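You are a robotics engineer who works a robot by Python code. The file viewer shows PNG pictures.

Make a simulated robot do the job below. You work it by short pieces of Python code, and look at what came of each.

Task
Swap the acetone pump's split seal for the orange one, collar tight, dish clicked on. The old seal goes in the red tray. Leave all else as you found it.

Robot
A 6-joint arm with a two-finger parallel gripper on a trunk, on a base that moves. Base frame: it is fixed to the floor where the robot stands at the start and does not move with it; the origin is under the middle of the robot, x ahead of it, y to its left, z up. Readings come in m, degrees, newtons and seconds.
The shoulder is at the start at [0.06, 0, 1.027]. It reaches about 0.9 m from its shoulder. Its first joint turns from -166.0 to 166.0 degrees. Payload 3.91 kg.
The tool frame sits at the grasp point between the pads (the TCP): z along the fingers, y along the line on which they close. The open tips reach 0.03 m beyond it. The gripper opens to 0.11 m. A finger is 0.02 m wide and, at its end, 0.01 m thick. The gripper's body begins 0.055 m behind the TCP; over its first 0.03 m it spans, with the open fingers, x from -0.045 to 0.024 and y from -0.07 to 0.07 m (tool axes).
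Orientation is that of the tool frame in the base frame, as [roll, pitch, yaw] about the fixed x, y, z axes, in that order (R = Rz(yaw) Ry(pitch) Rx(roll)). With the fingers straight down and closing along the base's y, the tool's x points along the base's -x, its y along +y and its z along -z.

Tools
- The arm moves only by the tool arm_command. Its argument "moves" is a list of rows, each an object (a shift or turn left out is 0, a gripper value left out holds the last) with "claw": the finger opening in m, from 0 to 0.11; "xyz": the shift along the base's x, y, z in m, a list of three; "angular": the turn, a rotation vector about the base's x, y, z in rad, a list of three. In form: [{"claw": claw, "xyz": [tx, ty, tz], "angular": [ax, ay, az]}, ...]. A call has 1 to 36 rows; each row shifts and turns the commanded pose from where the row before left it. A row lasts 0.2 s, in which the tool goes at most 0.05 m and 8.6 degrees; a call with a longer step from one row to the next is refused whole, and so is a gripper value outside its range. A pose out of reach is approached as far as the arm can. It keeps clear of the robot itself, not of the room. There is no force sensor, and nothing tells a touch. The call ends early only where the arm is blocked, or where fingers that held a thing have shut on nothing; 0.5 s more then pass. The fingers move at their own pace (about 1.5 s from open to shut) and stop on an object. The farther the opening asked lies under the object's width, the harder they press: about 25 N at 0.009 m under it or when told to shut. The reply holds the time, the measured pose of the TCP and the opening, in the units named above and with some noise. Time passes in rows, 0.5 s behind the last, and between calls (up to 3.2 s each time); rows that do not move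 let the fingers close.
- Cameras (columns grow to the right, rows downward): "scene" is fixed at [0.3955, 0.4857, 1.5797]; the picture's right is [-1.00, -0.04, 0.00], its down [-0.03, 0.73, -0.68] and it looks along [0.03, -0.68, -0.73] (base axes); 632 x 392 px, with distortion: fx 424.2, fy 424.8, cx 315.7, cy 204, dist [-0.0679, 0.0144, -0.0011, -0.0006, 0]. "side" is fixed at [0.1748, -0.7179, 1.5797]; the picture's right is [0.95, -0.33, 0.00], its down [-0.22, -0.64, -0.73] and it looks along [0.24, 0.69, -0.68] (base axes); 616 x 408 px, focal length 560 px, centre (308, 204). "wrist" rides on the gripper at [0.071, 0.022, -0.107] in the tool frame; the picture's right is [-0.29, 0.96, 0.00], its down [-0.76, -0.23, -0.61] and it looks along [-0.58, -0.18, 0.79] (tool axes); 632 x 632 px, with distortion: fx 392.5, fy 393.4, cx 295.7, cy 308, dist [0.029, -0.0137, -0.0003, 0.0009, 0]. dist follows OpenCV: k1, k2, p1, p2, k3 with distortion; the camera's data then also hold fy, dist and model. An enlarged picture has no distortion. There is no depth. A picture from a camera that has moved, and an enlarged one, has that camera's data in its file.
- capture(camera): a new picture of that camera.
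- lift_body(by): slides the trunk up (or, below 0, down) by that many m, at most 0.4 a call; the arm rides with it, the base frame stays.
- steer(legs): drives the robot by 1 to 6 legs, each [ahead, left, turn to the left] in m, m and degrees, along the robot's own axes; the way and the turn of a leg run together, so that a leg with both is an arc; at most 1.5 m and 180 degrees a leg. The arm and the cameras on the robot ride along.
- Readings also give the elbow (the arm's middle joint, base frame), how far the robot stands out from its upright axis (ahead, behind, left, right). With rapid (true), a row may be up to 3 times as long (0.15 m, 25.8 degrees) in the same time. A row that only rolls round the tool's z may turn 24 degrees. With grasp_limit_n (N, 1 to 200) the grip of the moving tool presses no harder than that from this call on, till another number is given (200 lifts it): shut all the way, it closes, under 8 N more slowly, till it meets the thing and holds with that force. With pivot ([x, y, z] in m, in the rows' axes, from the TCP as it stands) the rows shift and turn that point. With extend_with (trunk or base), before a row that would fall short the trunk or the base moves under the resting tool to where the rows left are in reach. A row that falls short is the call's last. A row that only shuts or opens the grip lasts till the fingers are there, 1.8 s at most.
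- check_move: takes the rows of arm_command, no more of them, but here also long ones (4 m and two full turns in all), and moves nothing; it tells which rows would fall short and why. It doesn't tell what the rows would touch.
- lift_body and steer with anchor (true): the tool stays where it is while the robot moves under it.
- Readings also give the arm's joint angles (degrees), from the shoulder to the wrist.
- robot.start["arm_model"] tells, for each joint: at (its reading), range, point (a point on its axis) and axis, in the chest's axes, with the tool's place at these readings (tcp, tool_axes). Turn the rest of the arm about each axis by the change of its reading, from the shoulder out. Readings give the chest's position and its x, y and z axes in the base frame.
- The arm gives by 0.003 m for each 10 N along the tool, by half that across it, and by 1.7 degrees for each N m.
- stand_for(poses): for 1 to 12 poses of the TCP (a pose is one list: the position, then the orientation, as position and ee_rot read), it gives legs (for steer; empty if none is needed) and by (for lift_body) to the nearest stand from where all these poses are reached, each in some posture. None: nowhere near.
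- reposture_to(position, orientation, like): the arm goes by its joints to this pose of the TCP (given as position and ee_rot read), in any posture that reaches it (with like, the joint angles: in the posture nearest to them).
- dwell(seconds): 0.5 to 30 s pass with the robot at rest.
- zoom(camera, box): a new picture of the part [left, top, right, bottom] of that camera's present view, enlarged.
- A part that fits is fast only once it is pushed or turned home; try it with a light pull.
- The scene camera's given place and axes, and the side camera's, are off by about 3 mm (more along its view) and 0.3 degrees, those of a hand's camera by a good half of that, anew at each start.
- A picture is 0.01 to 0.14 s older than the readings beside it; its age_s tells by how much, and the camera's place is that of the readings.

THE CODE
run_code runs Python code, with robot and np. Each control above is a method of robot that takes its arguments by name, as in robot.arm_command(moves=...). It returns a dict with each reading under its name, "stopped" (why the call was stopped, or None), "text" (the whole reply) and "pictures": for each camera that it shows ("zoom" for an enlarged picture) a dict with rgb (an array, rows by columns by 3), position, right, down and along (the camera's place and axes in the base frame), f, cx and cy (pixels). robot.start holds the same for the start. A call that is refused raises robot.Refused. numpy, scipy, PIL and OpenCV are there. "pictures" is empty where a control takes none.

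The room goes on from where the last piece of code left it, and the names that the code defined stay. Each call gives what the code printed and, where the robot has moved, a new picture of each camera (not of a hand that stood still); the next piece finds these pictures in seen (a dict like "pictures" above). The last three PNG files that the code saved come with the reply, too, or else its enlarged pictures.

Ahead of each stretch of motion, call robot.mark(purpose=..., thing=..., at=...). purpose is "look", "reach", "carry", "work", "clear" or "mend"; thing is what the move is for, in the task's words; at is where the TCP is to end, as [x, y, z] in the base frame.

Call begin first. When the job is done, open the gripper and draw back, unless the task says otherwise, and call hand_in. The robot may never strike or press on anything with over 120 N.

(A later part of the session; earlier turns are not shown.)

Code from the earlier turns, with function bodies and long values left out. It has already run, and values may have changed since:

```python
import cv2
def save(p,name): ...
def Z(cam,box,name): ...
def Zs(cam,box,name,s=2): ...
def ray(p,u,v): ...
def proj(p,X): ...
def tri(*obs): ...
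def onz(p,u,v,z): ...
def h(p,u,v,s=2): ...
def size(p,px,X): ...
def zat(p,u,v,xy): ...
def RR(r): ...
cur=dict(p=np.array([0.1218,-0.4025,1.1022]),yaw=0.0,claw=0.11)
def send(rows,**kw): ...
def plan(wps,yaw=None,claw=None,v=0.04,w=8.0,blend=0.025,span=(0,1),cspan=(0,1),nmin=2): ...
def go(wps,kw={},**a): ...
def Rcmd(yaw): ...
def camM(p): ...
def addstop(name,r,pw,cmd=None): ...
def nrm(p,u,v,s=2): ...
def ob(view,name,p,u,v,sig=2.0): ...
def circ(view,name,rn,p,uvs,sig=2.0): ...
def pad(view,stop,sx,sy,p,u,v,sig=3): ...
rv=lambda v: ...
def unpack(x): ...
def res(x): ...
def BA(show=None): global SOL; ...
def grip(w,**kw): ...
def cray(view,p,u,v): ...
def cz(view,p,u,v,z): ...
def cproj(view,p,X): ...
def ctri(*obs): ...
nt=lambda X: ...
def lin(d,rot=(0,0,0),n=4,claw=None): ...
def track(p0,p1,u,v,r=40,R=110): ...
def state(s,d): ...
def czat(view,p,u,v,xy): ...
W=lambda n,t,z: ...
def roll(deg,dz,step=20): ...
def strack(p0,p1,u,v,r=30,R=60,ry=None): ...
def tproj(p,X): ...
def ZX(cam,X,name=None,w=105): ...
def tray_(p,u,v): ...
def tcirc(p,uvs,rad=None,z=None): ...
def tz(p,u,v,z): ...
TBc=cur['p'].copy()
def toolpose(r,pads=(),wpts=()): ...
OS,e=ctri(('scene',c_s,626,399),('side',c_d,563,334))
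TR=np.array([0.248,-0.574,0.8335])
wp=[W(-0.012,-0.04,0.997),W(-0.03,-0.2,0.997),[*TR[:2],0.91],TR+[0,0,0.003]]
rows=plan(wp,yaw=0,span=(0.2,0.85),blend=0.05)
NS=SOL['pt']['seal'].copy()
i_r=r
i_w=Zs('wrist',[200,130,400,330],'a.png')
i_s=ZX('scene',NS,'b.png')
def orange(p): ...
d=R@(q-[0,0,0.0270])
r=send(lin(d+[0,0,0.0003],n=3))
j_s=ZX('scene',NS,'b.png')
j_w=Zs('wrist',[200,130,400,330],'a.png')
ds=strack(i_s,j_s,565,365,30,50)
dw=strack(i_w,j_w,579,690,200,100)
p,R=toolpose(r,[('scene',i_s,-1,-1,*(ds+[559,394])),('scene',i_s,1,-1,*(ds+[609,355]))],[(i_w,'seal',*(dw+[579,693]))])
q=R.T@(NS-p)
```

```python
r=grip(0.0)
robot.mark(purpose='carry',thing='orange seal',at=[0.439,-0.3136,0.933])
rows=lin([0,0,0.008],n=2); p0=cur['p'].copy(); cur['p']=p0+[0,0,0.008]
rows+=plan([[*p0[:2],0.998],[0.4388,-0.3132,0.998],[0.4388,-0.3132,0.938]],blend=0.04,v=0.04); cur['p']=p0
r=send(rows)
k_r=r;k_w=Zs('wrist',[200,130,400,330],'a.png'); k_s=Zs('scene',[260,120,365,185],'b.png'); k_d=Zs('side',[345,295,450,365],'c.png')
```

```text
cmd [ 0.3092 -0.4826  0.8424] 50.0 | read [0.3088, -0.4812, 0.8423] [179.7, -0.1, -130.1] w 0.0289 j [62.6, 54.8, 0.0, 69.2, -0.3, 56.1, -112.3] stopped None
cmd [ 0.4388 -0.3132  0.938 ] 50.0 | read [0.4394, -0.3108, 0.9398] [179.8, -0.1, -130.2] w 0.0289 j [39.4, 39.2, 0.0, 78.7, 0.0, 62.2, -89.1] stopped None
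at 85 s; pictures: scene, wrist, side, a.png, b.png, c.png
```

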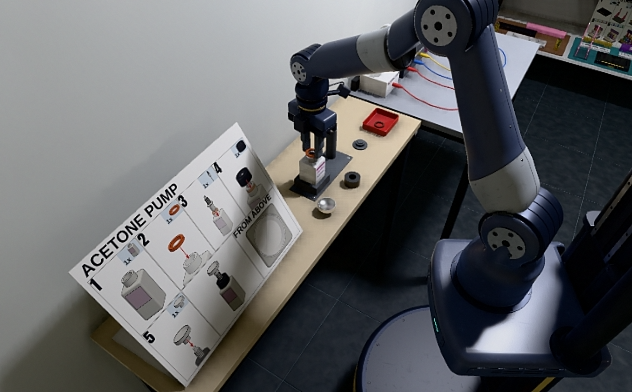

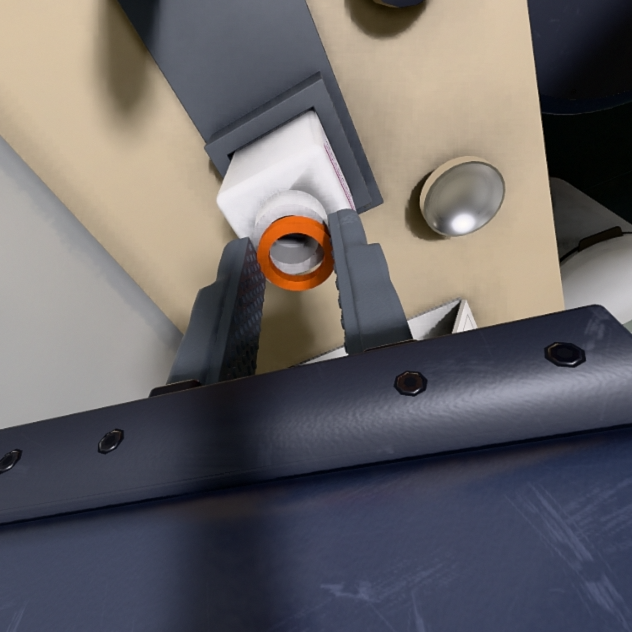

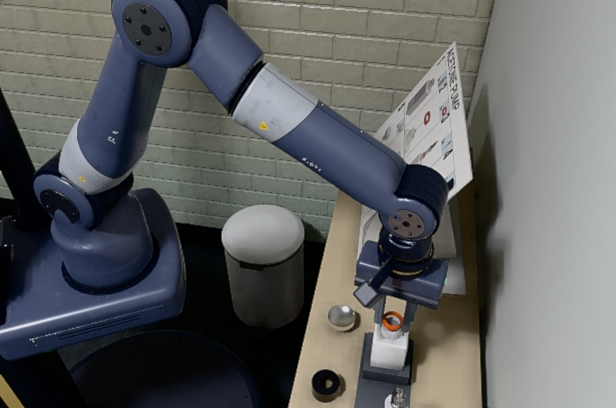

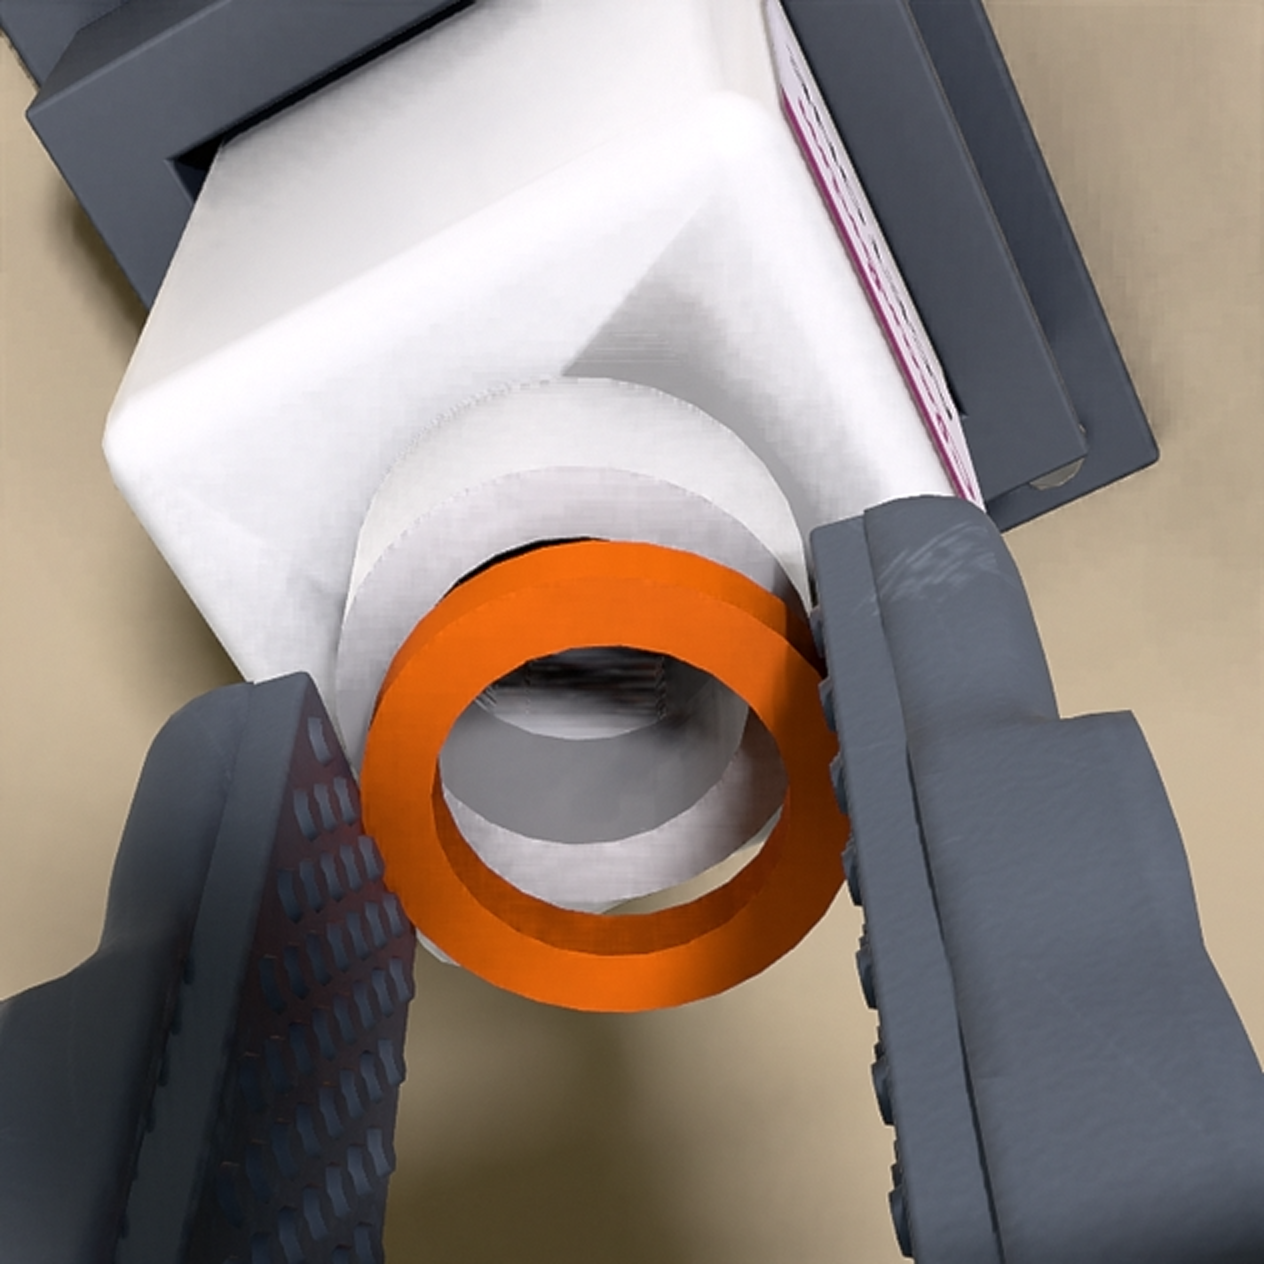

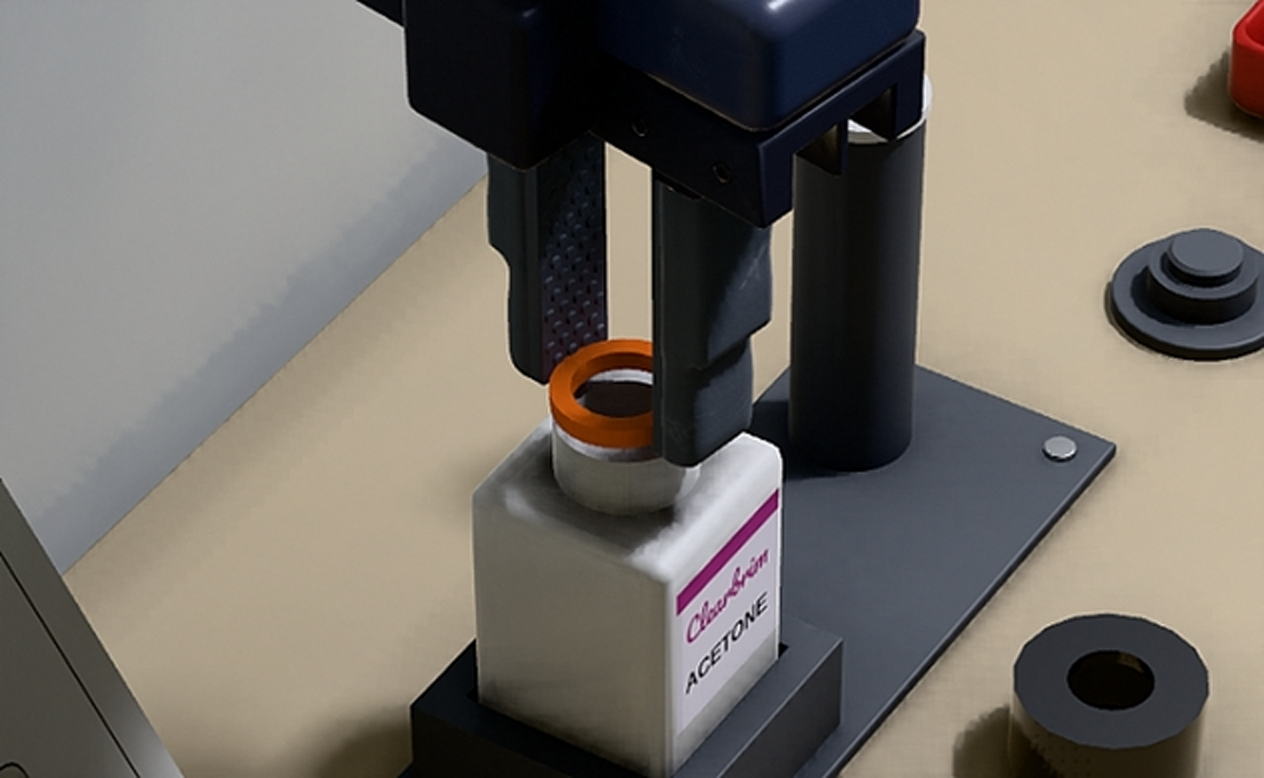

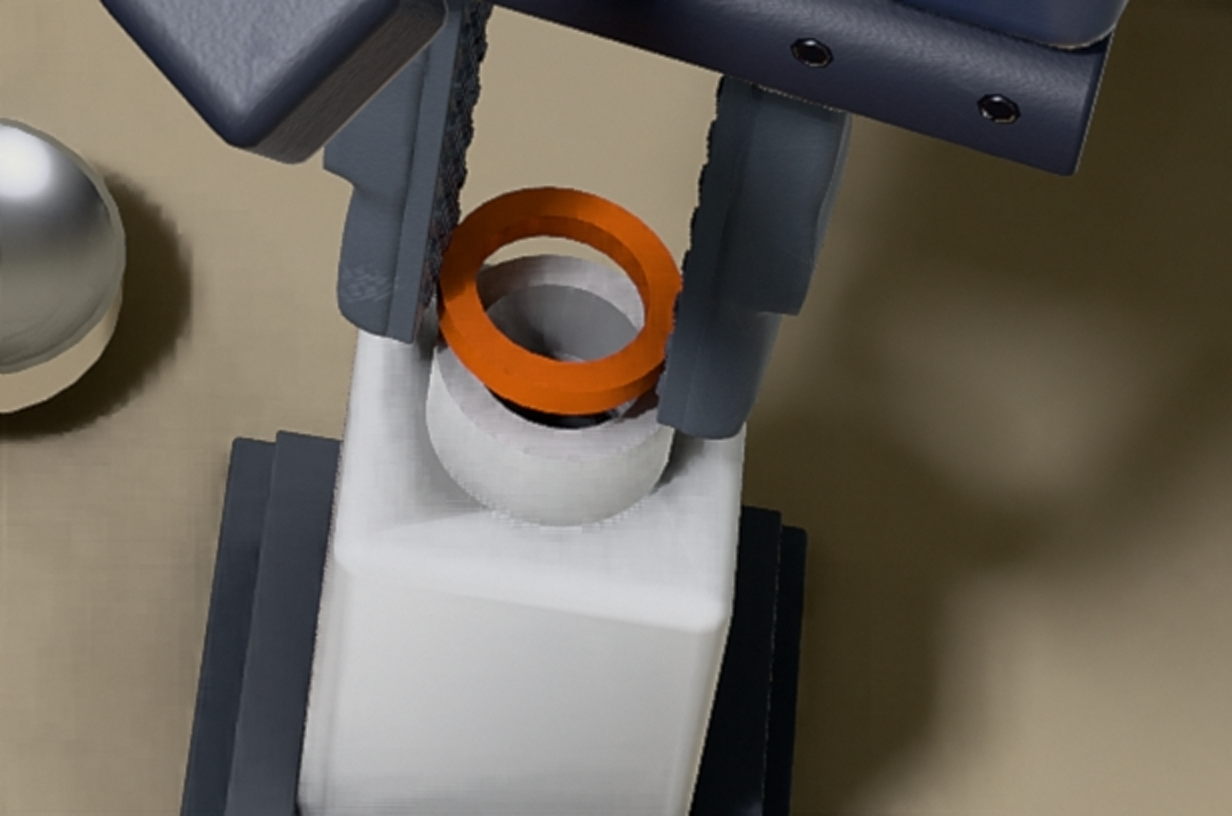

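```python
def sealpos(s,d):
    def tr(p0,p1,u,v,rx,ry):
        f=lambda p: dict(rgb=np.repeat(np.clip((p['rgb'][...,0].astype(int)-p['rgb'][...,2]-60)*4,0,255).astype(np.uint8)[...,None],3,2))
        return strack(f(p0),f(p1),u,v,rx,60,ry)
    a=tr(k_s,s,595,395,52,62); b=tr(k_d,d,560,300,100,122)
    X,e=ctri(('scene',s,*(a+[623,386])),('side',d,*(b+[560,287.5]))); print('seal minus target (mm)',((X-OS)*1e3).round(1),e); return X-OS
def snap(): return robot.zoom(camera='scene',box=[260,120,365,185])['pictures']['zoom'],robot.zoom(camera='side',box=[345,295,450,365])['pictures']['zoom']
e=sealpos(k_s,k_d)
r=send(lin([-0.6*e[0],-0.6*e[1],-(e[2]-0.0016)],n=3))
l_w=Zs('wrist',[200,130,400,330],'a.png'); l_s=Zs('scene',[260,120,365,185],'b.png'); l_d=Zs('side',[345,295,450,365],'c.png')
e=sealpos(l_s,l_d)
```

```text
seal minus target (mm) [0.4 2.8 5.8] [0.0001, 0.0001]
cmd [ 0.4386 -0.3149  0.9338] 50.0 | read [0.4375, -0.313, 0.9337] [179.8, -0.2, -130.2] w 0.0289 j [39.6, 39.7, 0.0, 78.7, -0.1, 61.6, -89.4] stopped None
seal minus target (mm) [-0.2  1.4  1.4] [0.0, 0.0]
at 86 s; pictures: scene, wrist, side, a.png, b.png, c.png
```

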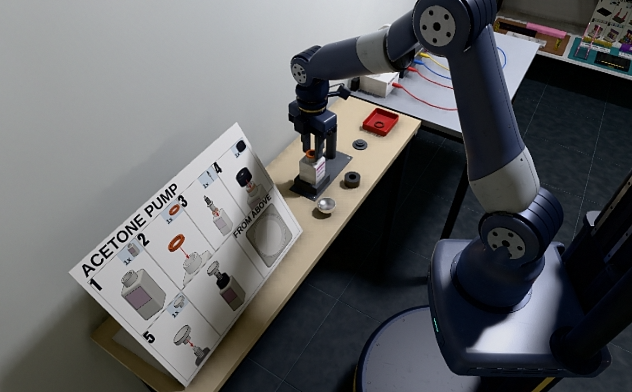

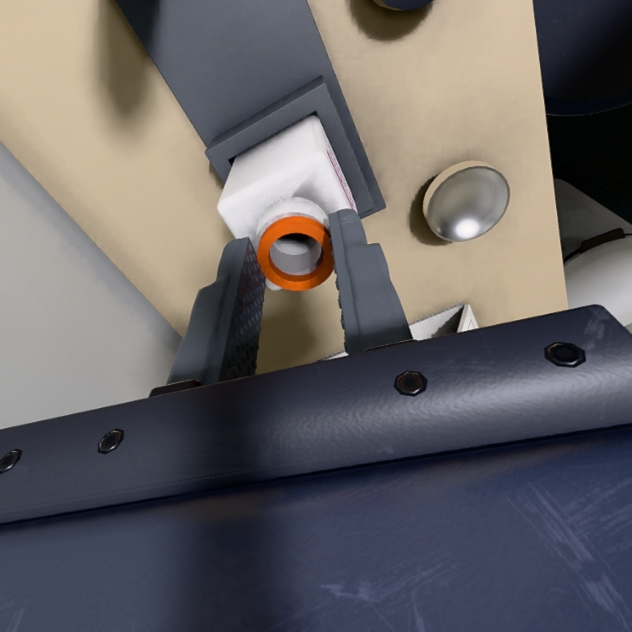

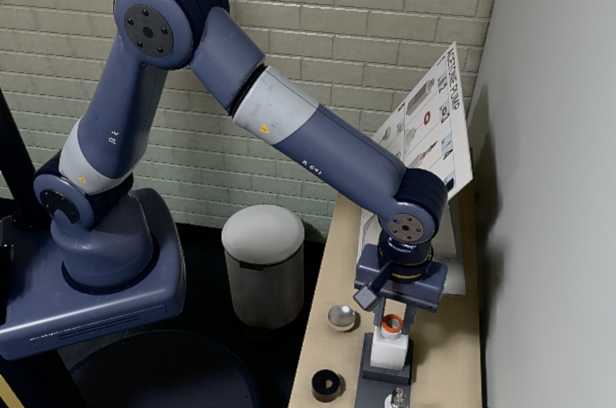

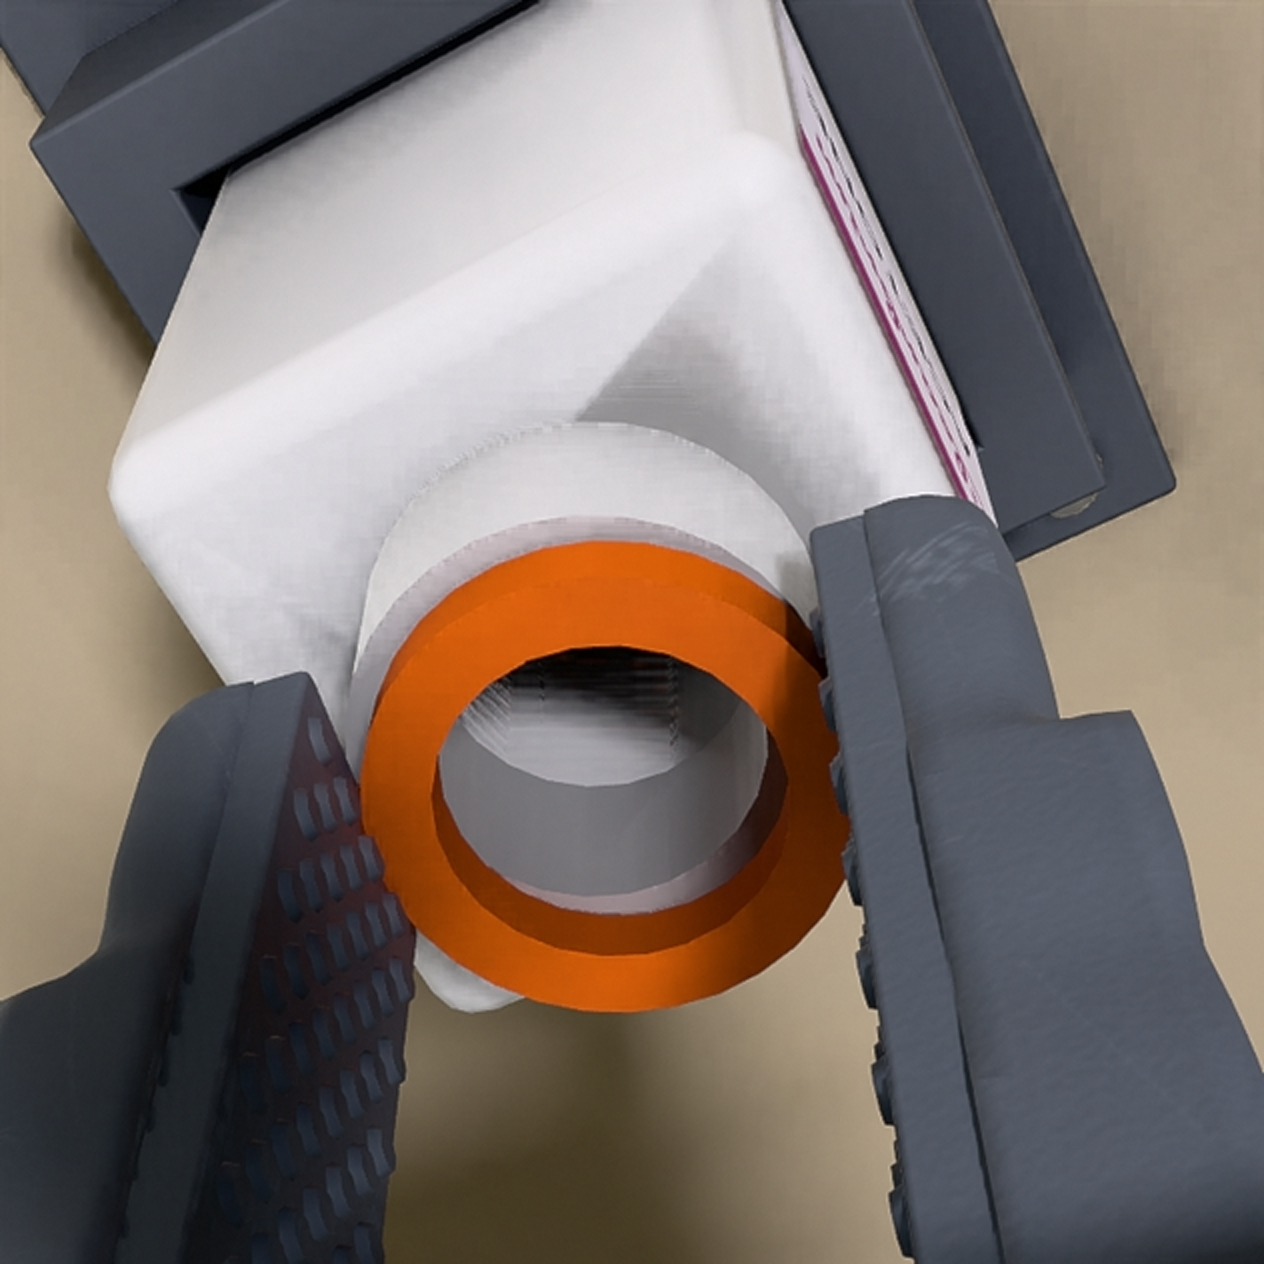

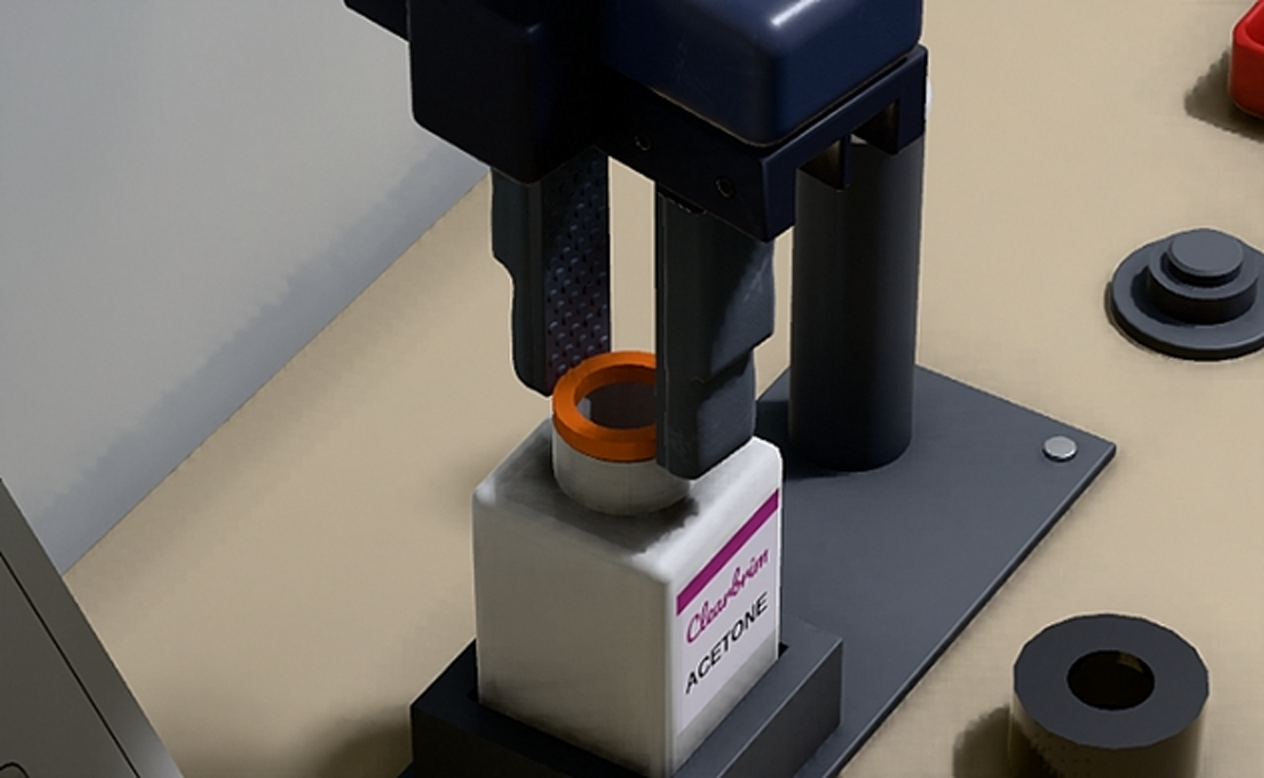

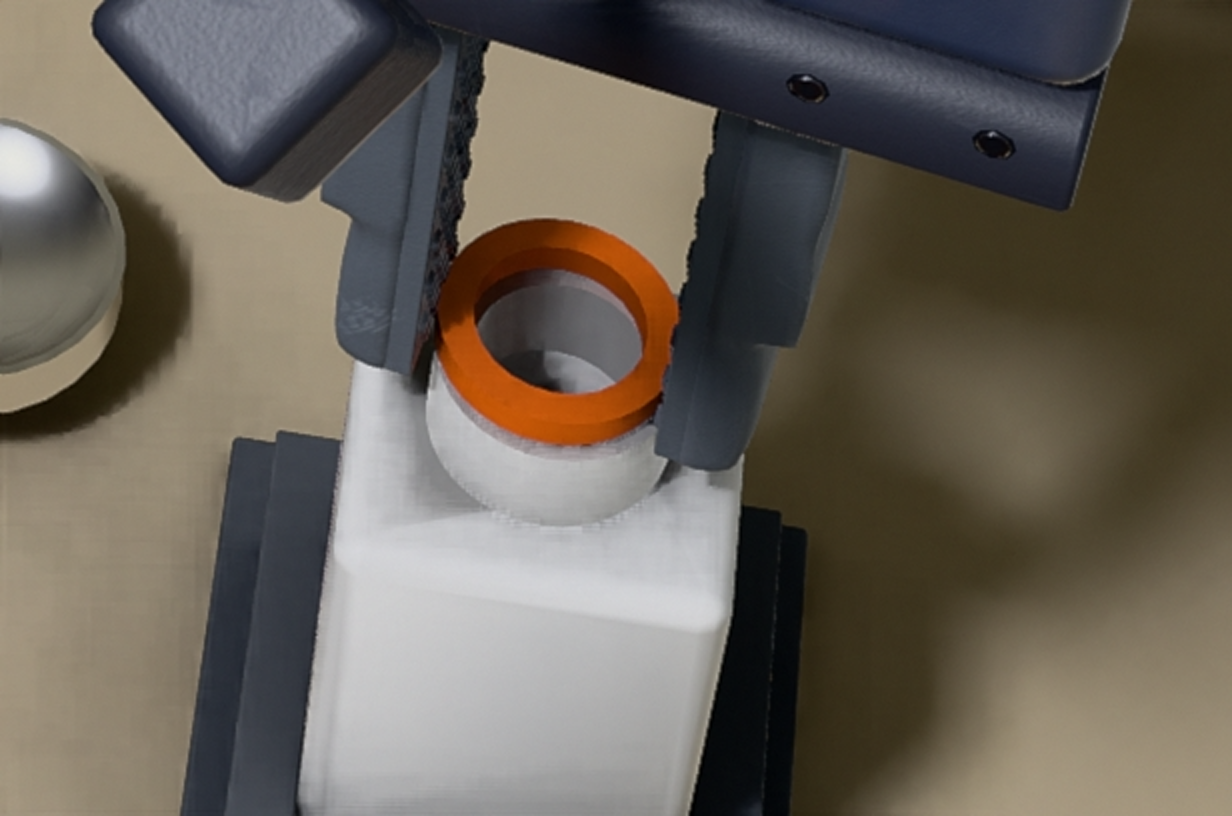

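```python
r=send([dict(xyz=[0.0002,-0.0012,-0.0005])])
e=sealpos(*snap())
if np.linalg.norm(e[:2])<0.0007:
    r=send([dict(xyz=[-0.7*e[0],-0.7*e[1],-(e[2]+0.0004)])])
l_w=Zs('wrist',[200,130,400,330],'a.png'); l_s=Zs('scene',[260,120,365,185],'b.png'); l_d=Zs('side',[345,295,450,365],'c.png')
e=sealpos(l_s,l_d)
```

```text
cmd [ 0.4388 -0.3161  0.9333] 50.0 | read [0.4382, -0.3146, 0.9336] [179.8, -0.1, -130.2] w 0.0289 j [39.7, 39.9, 0.0, 78.6, 0.0, 61.6, -89.5] stopped None
seal minus target (mm) [-0.1  0.7  1.2] [0.0001, 0.0001]
seal minus target (mm) [-0.1  0.7  1.2] [0.0001, 0.0001]
at 86 s; pictures: scene, wrist, side, a.png, b.png, c.png
```

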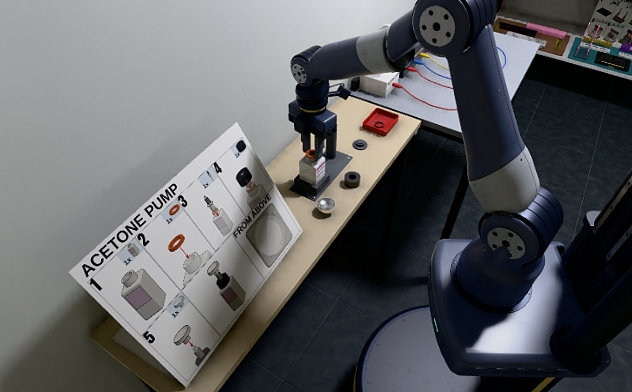

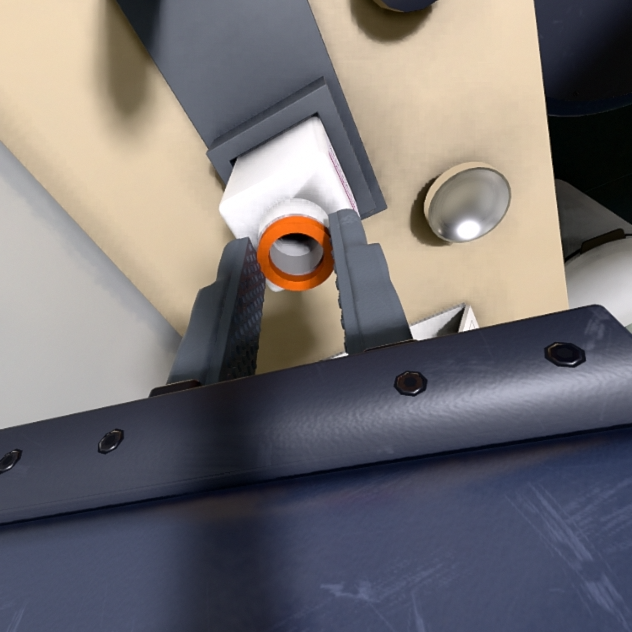

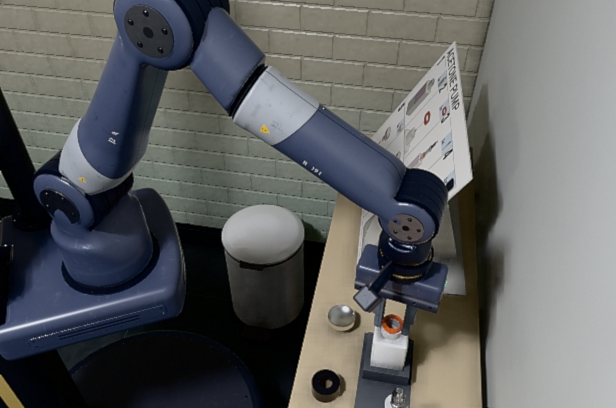

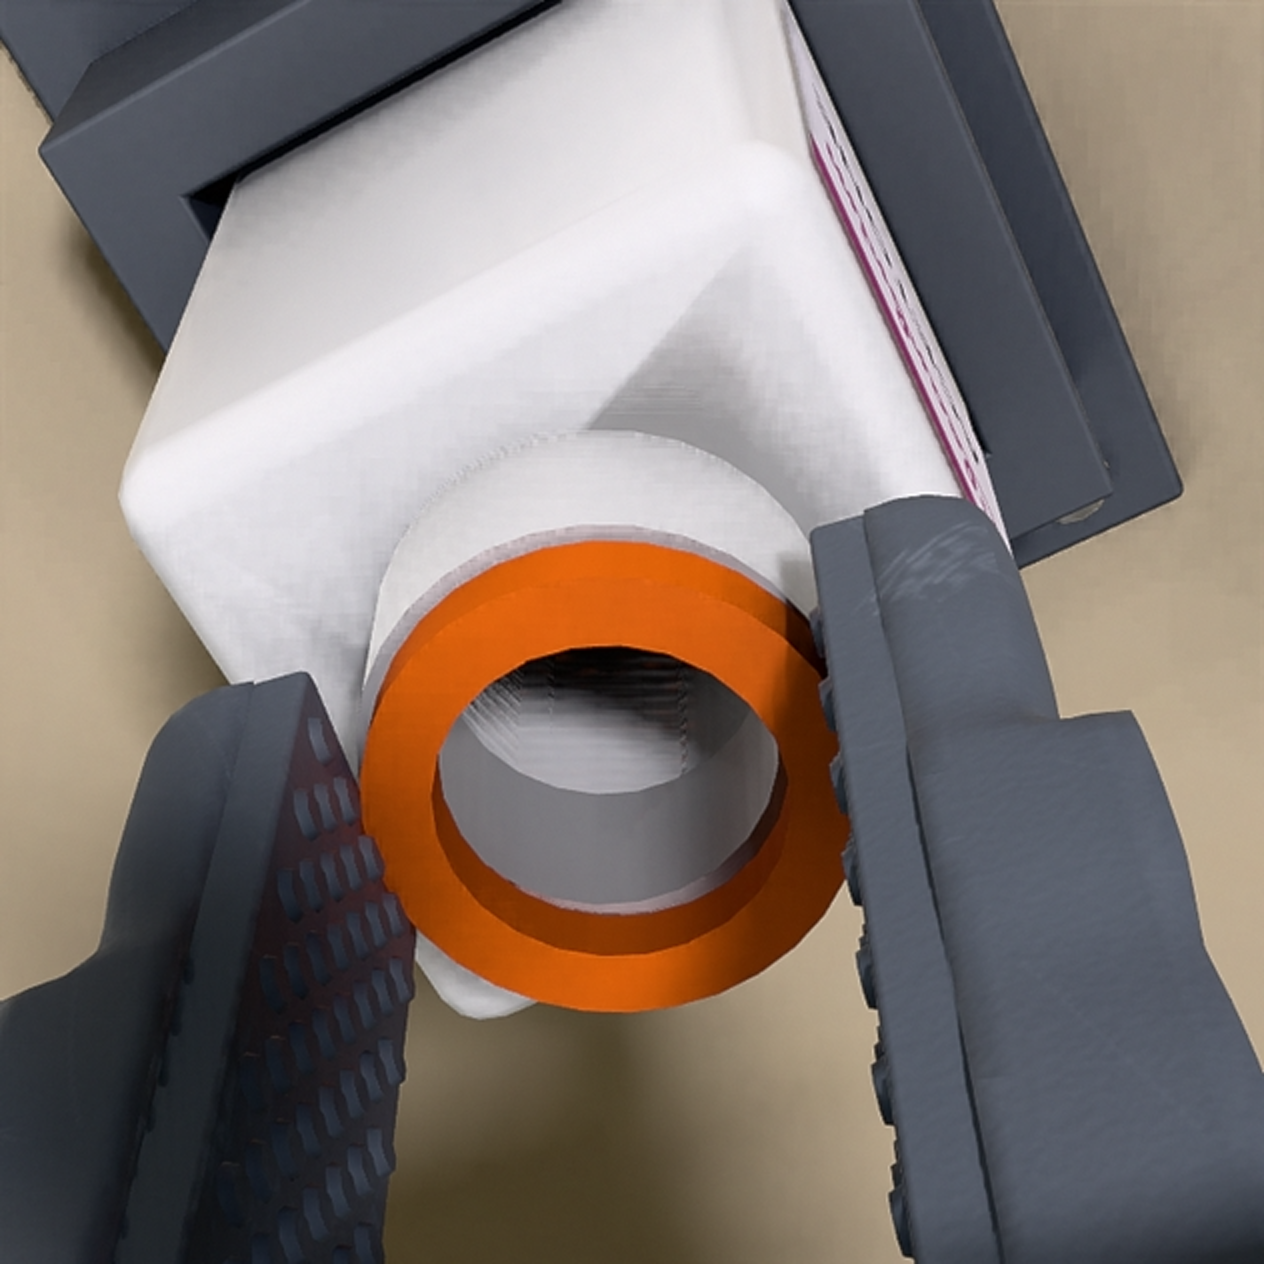

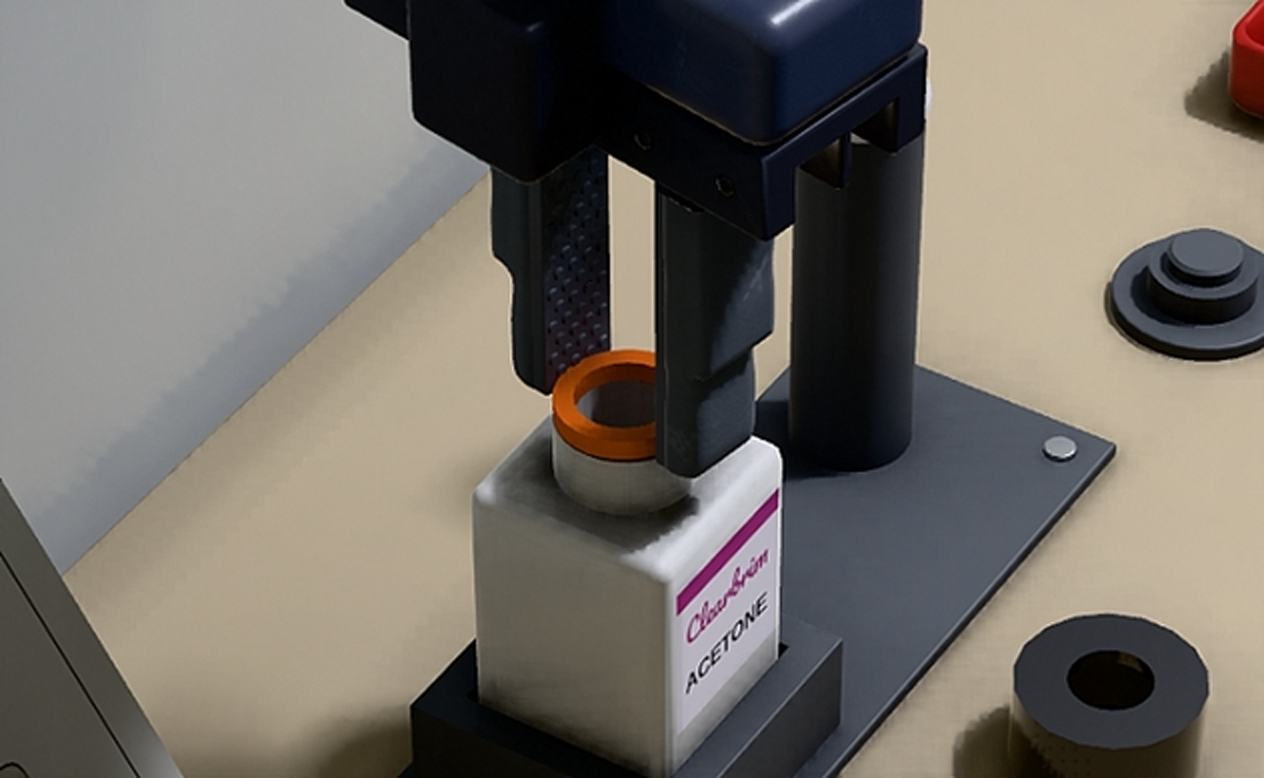

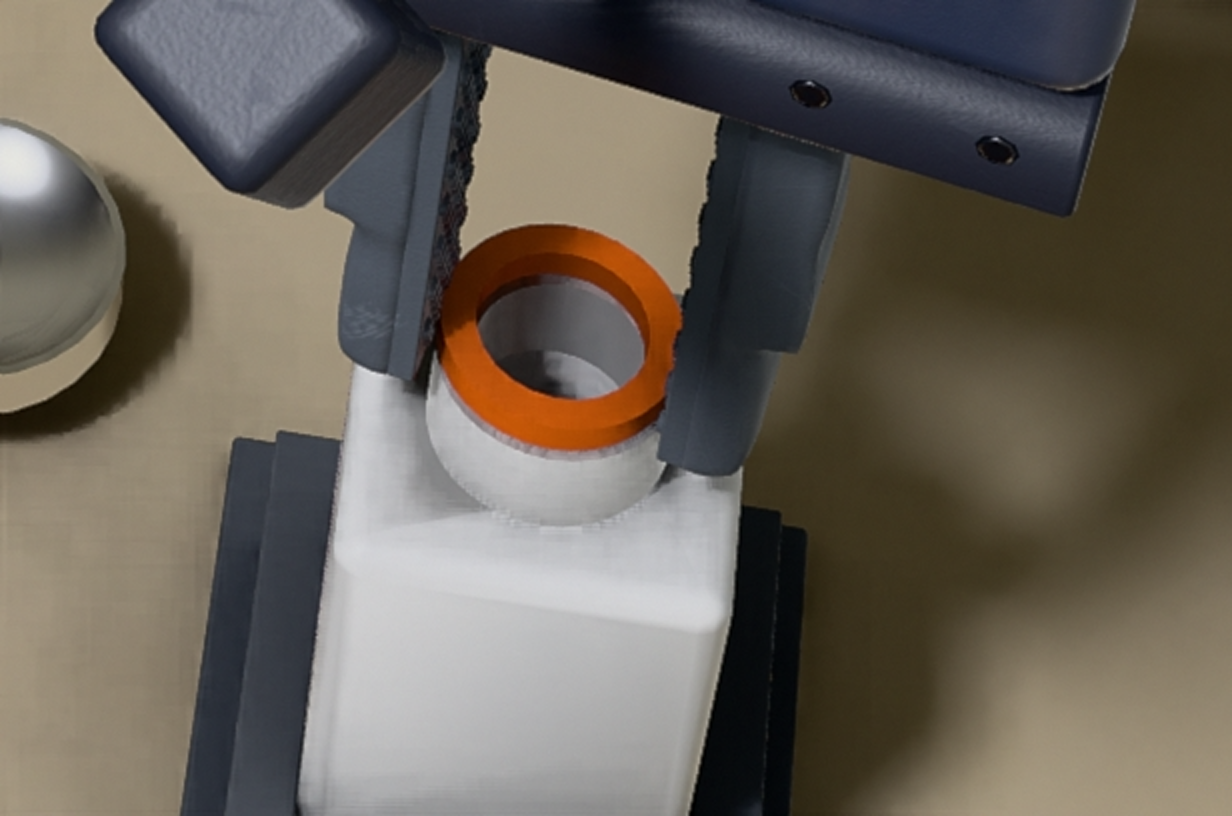

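```python
r=send([dict(xyz=[0.0001,-0.0005,-0.0005]),dict(xyz=[0,0,-0.0013])])
e=sealpos(*snap())
if np.linalg.norm(e[:2])<0.0007 and e[2]<0.0006:
    robot.mark(purpose='clear',thing='orange seal',at=[*cur['p'][:2],0.99])
    r=grip(0.042)
l_w=Zs('wrist',[200,130,400,330],'a.png'); l_s=Zs('scene',[260,120,365,185],'b.png'); l_d=Zs('side',[345,295,450,365],'c.png')
e=sealpos(l_s,l_d)
```

```text
cmd [ 0.4389 -0.3166  0.9315] 50.0 | read [0.4402, -0.315, 0.9328] [-179.9, -0.2, -130.2] w 0.0289 j [39.7, 40.0, 0.0, 78.3, -0.1, 61.5, -89.5] stopped None
seal minus target (mm) [ 0.5 -0.9  0.6] [0.0, 0.0]
seal minus target (mm) [ 0.5 -0.9  0.6] [0.0, 0.0]
at 87 s; pictures: scene, wrist, side, a.png, b.png, c.png
```

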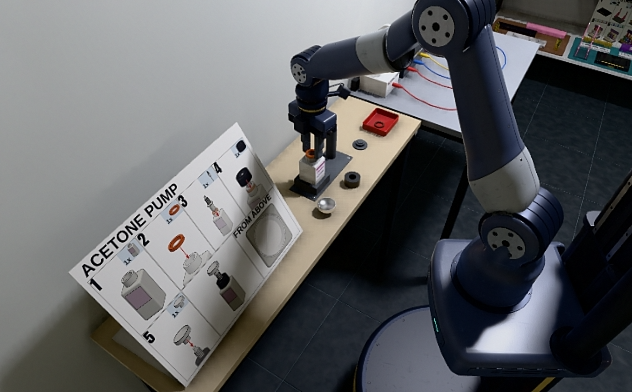

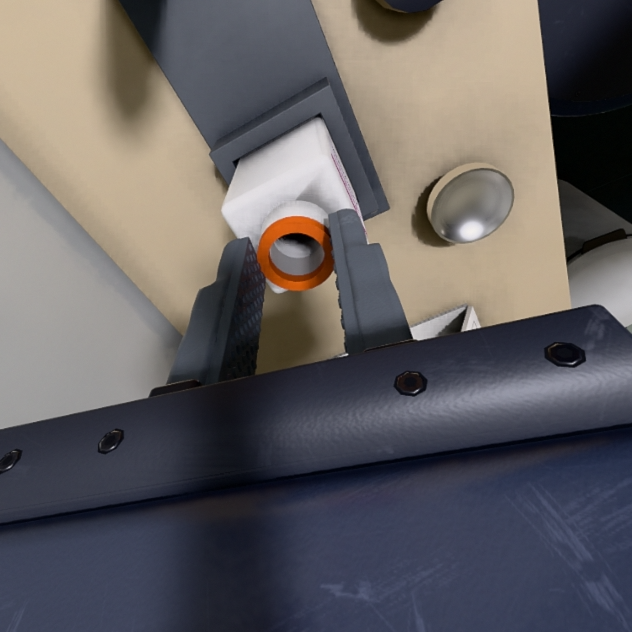

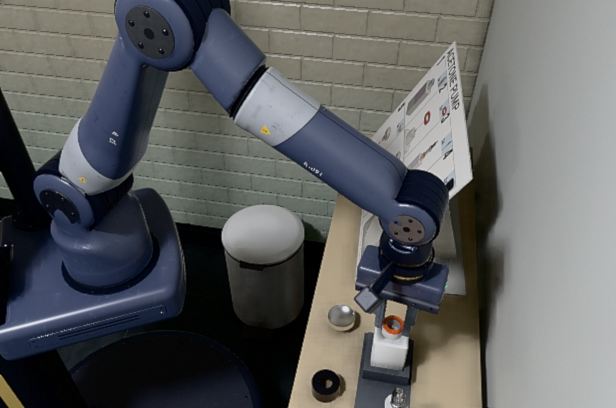

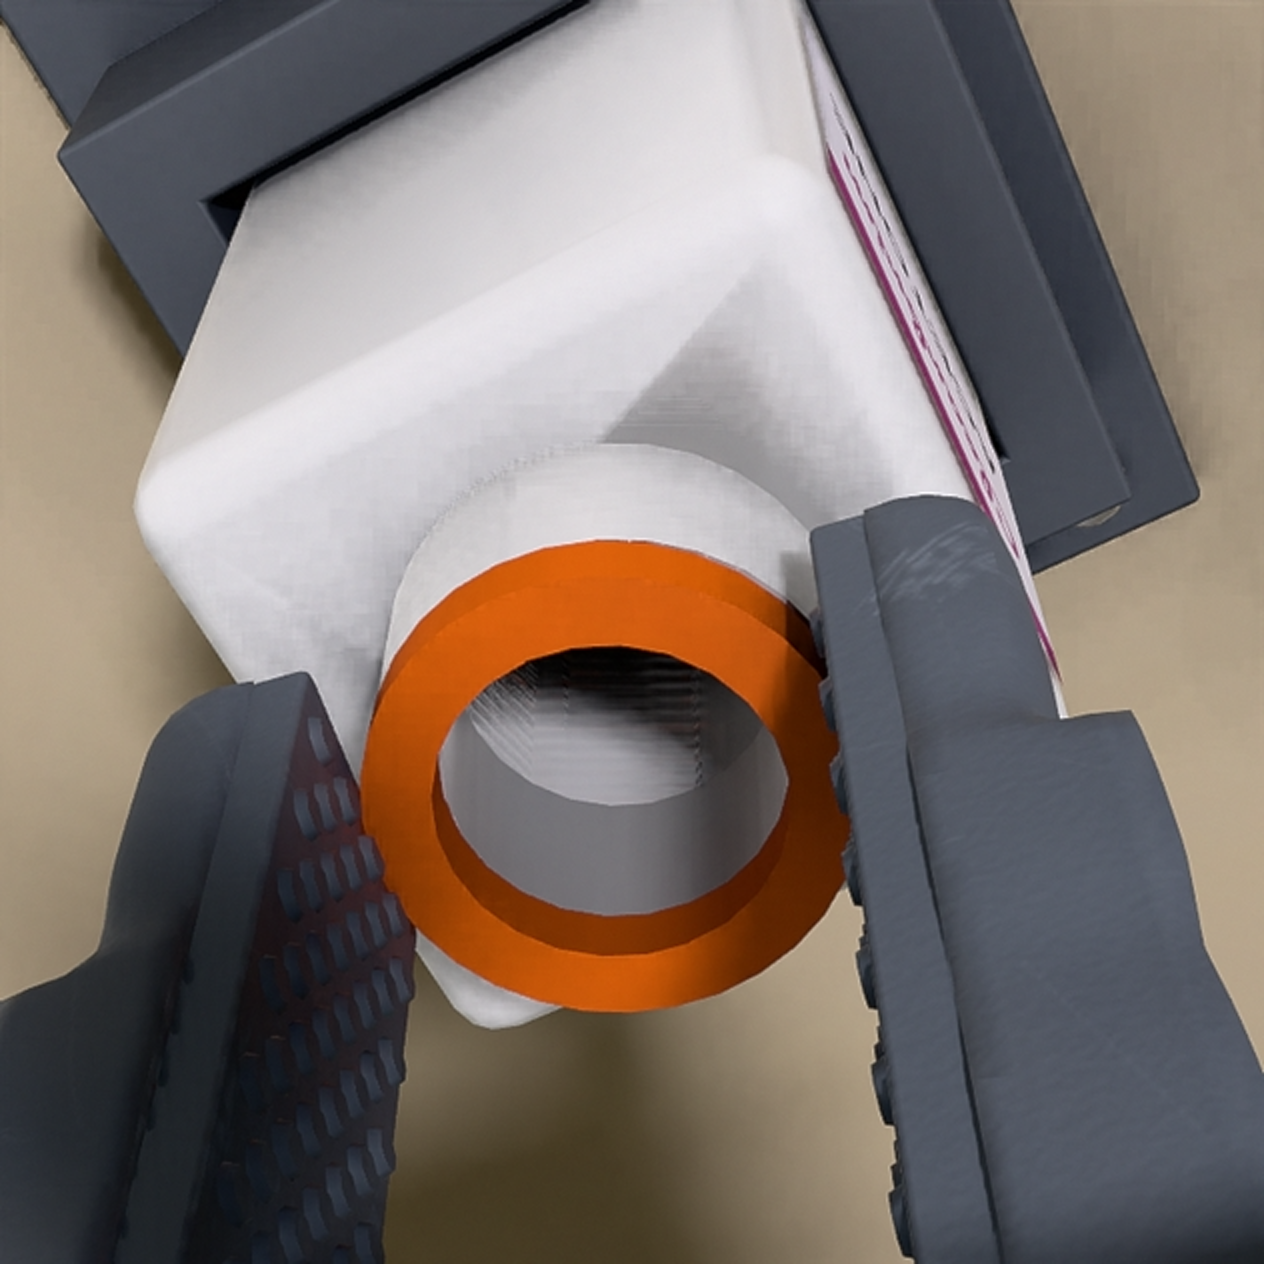

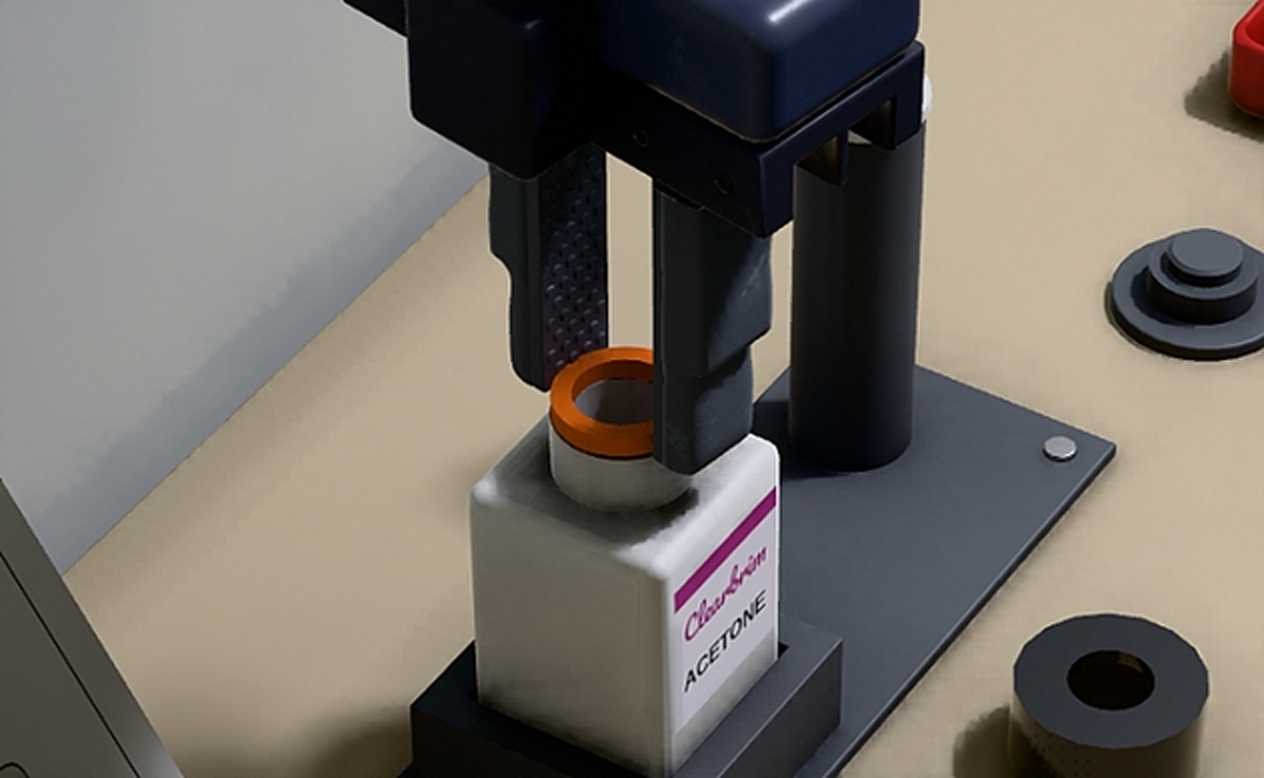

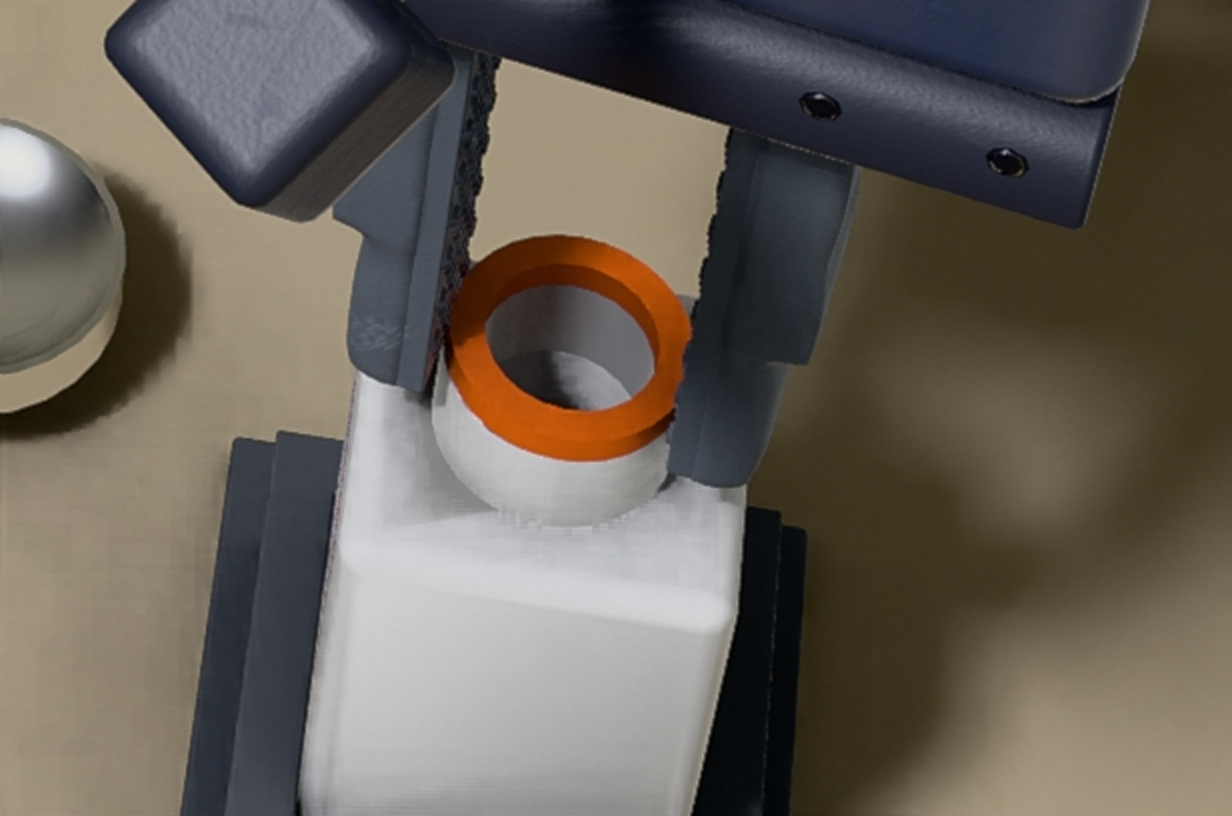

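```python
robot.mark(purpose='clear',thing='orange seal',at=[*cur['p'][:2],0.99])
r=grip(0.040)
m_w=Zs('wrist',[200,130,400,330],'a.png'); e=sealpos(*snap())
robot.mark(purpose='reach',thing='pump',at=TBc.tolist())
r=go([[*cur['p'][:2],0.992],[*TBc[:2],0.992],[*TBc[:2],0.9375]],v=0.035,blend=0.025)
n_w=Zs('wrist',[160,100,430,370],'b.png'); n_s=Zs('scene',[260,120,365,185],'c.png'); n_d=robot.zoom(camera='side',box=[345,295,450,365])['pictures']['zoom']
```

```text
cmd [ 0.4389 -0.3166  0.9315] 50.0 | read [0.439, -0.3145, 0.9324] [-180.0, -0.2, -130.2] w 0.04 j [39.8, 40.1, 0.0, 78.5, -0.1, 61.3, -89.6] stopped None
seal minus target (mm) [ 0.7 -1.2  0.4] [0.0002, 0.0002]
cmd [ 0.393  -0.425   0.9375] 50.0 | read [0.3921, -0.4246, 0.9386] [-180.0, -0.1, -130.2] w 0.04 j [51.9, 45.8, 0.0, 67.0, 0.0, 67.1, -101.7] stopped None
at 89 s; pictures: scene, wrist, side, a.png, b.png, c.png
```

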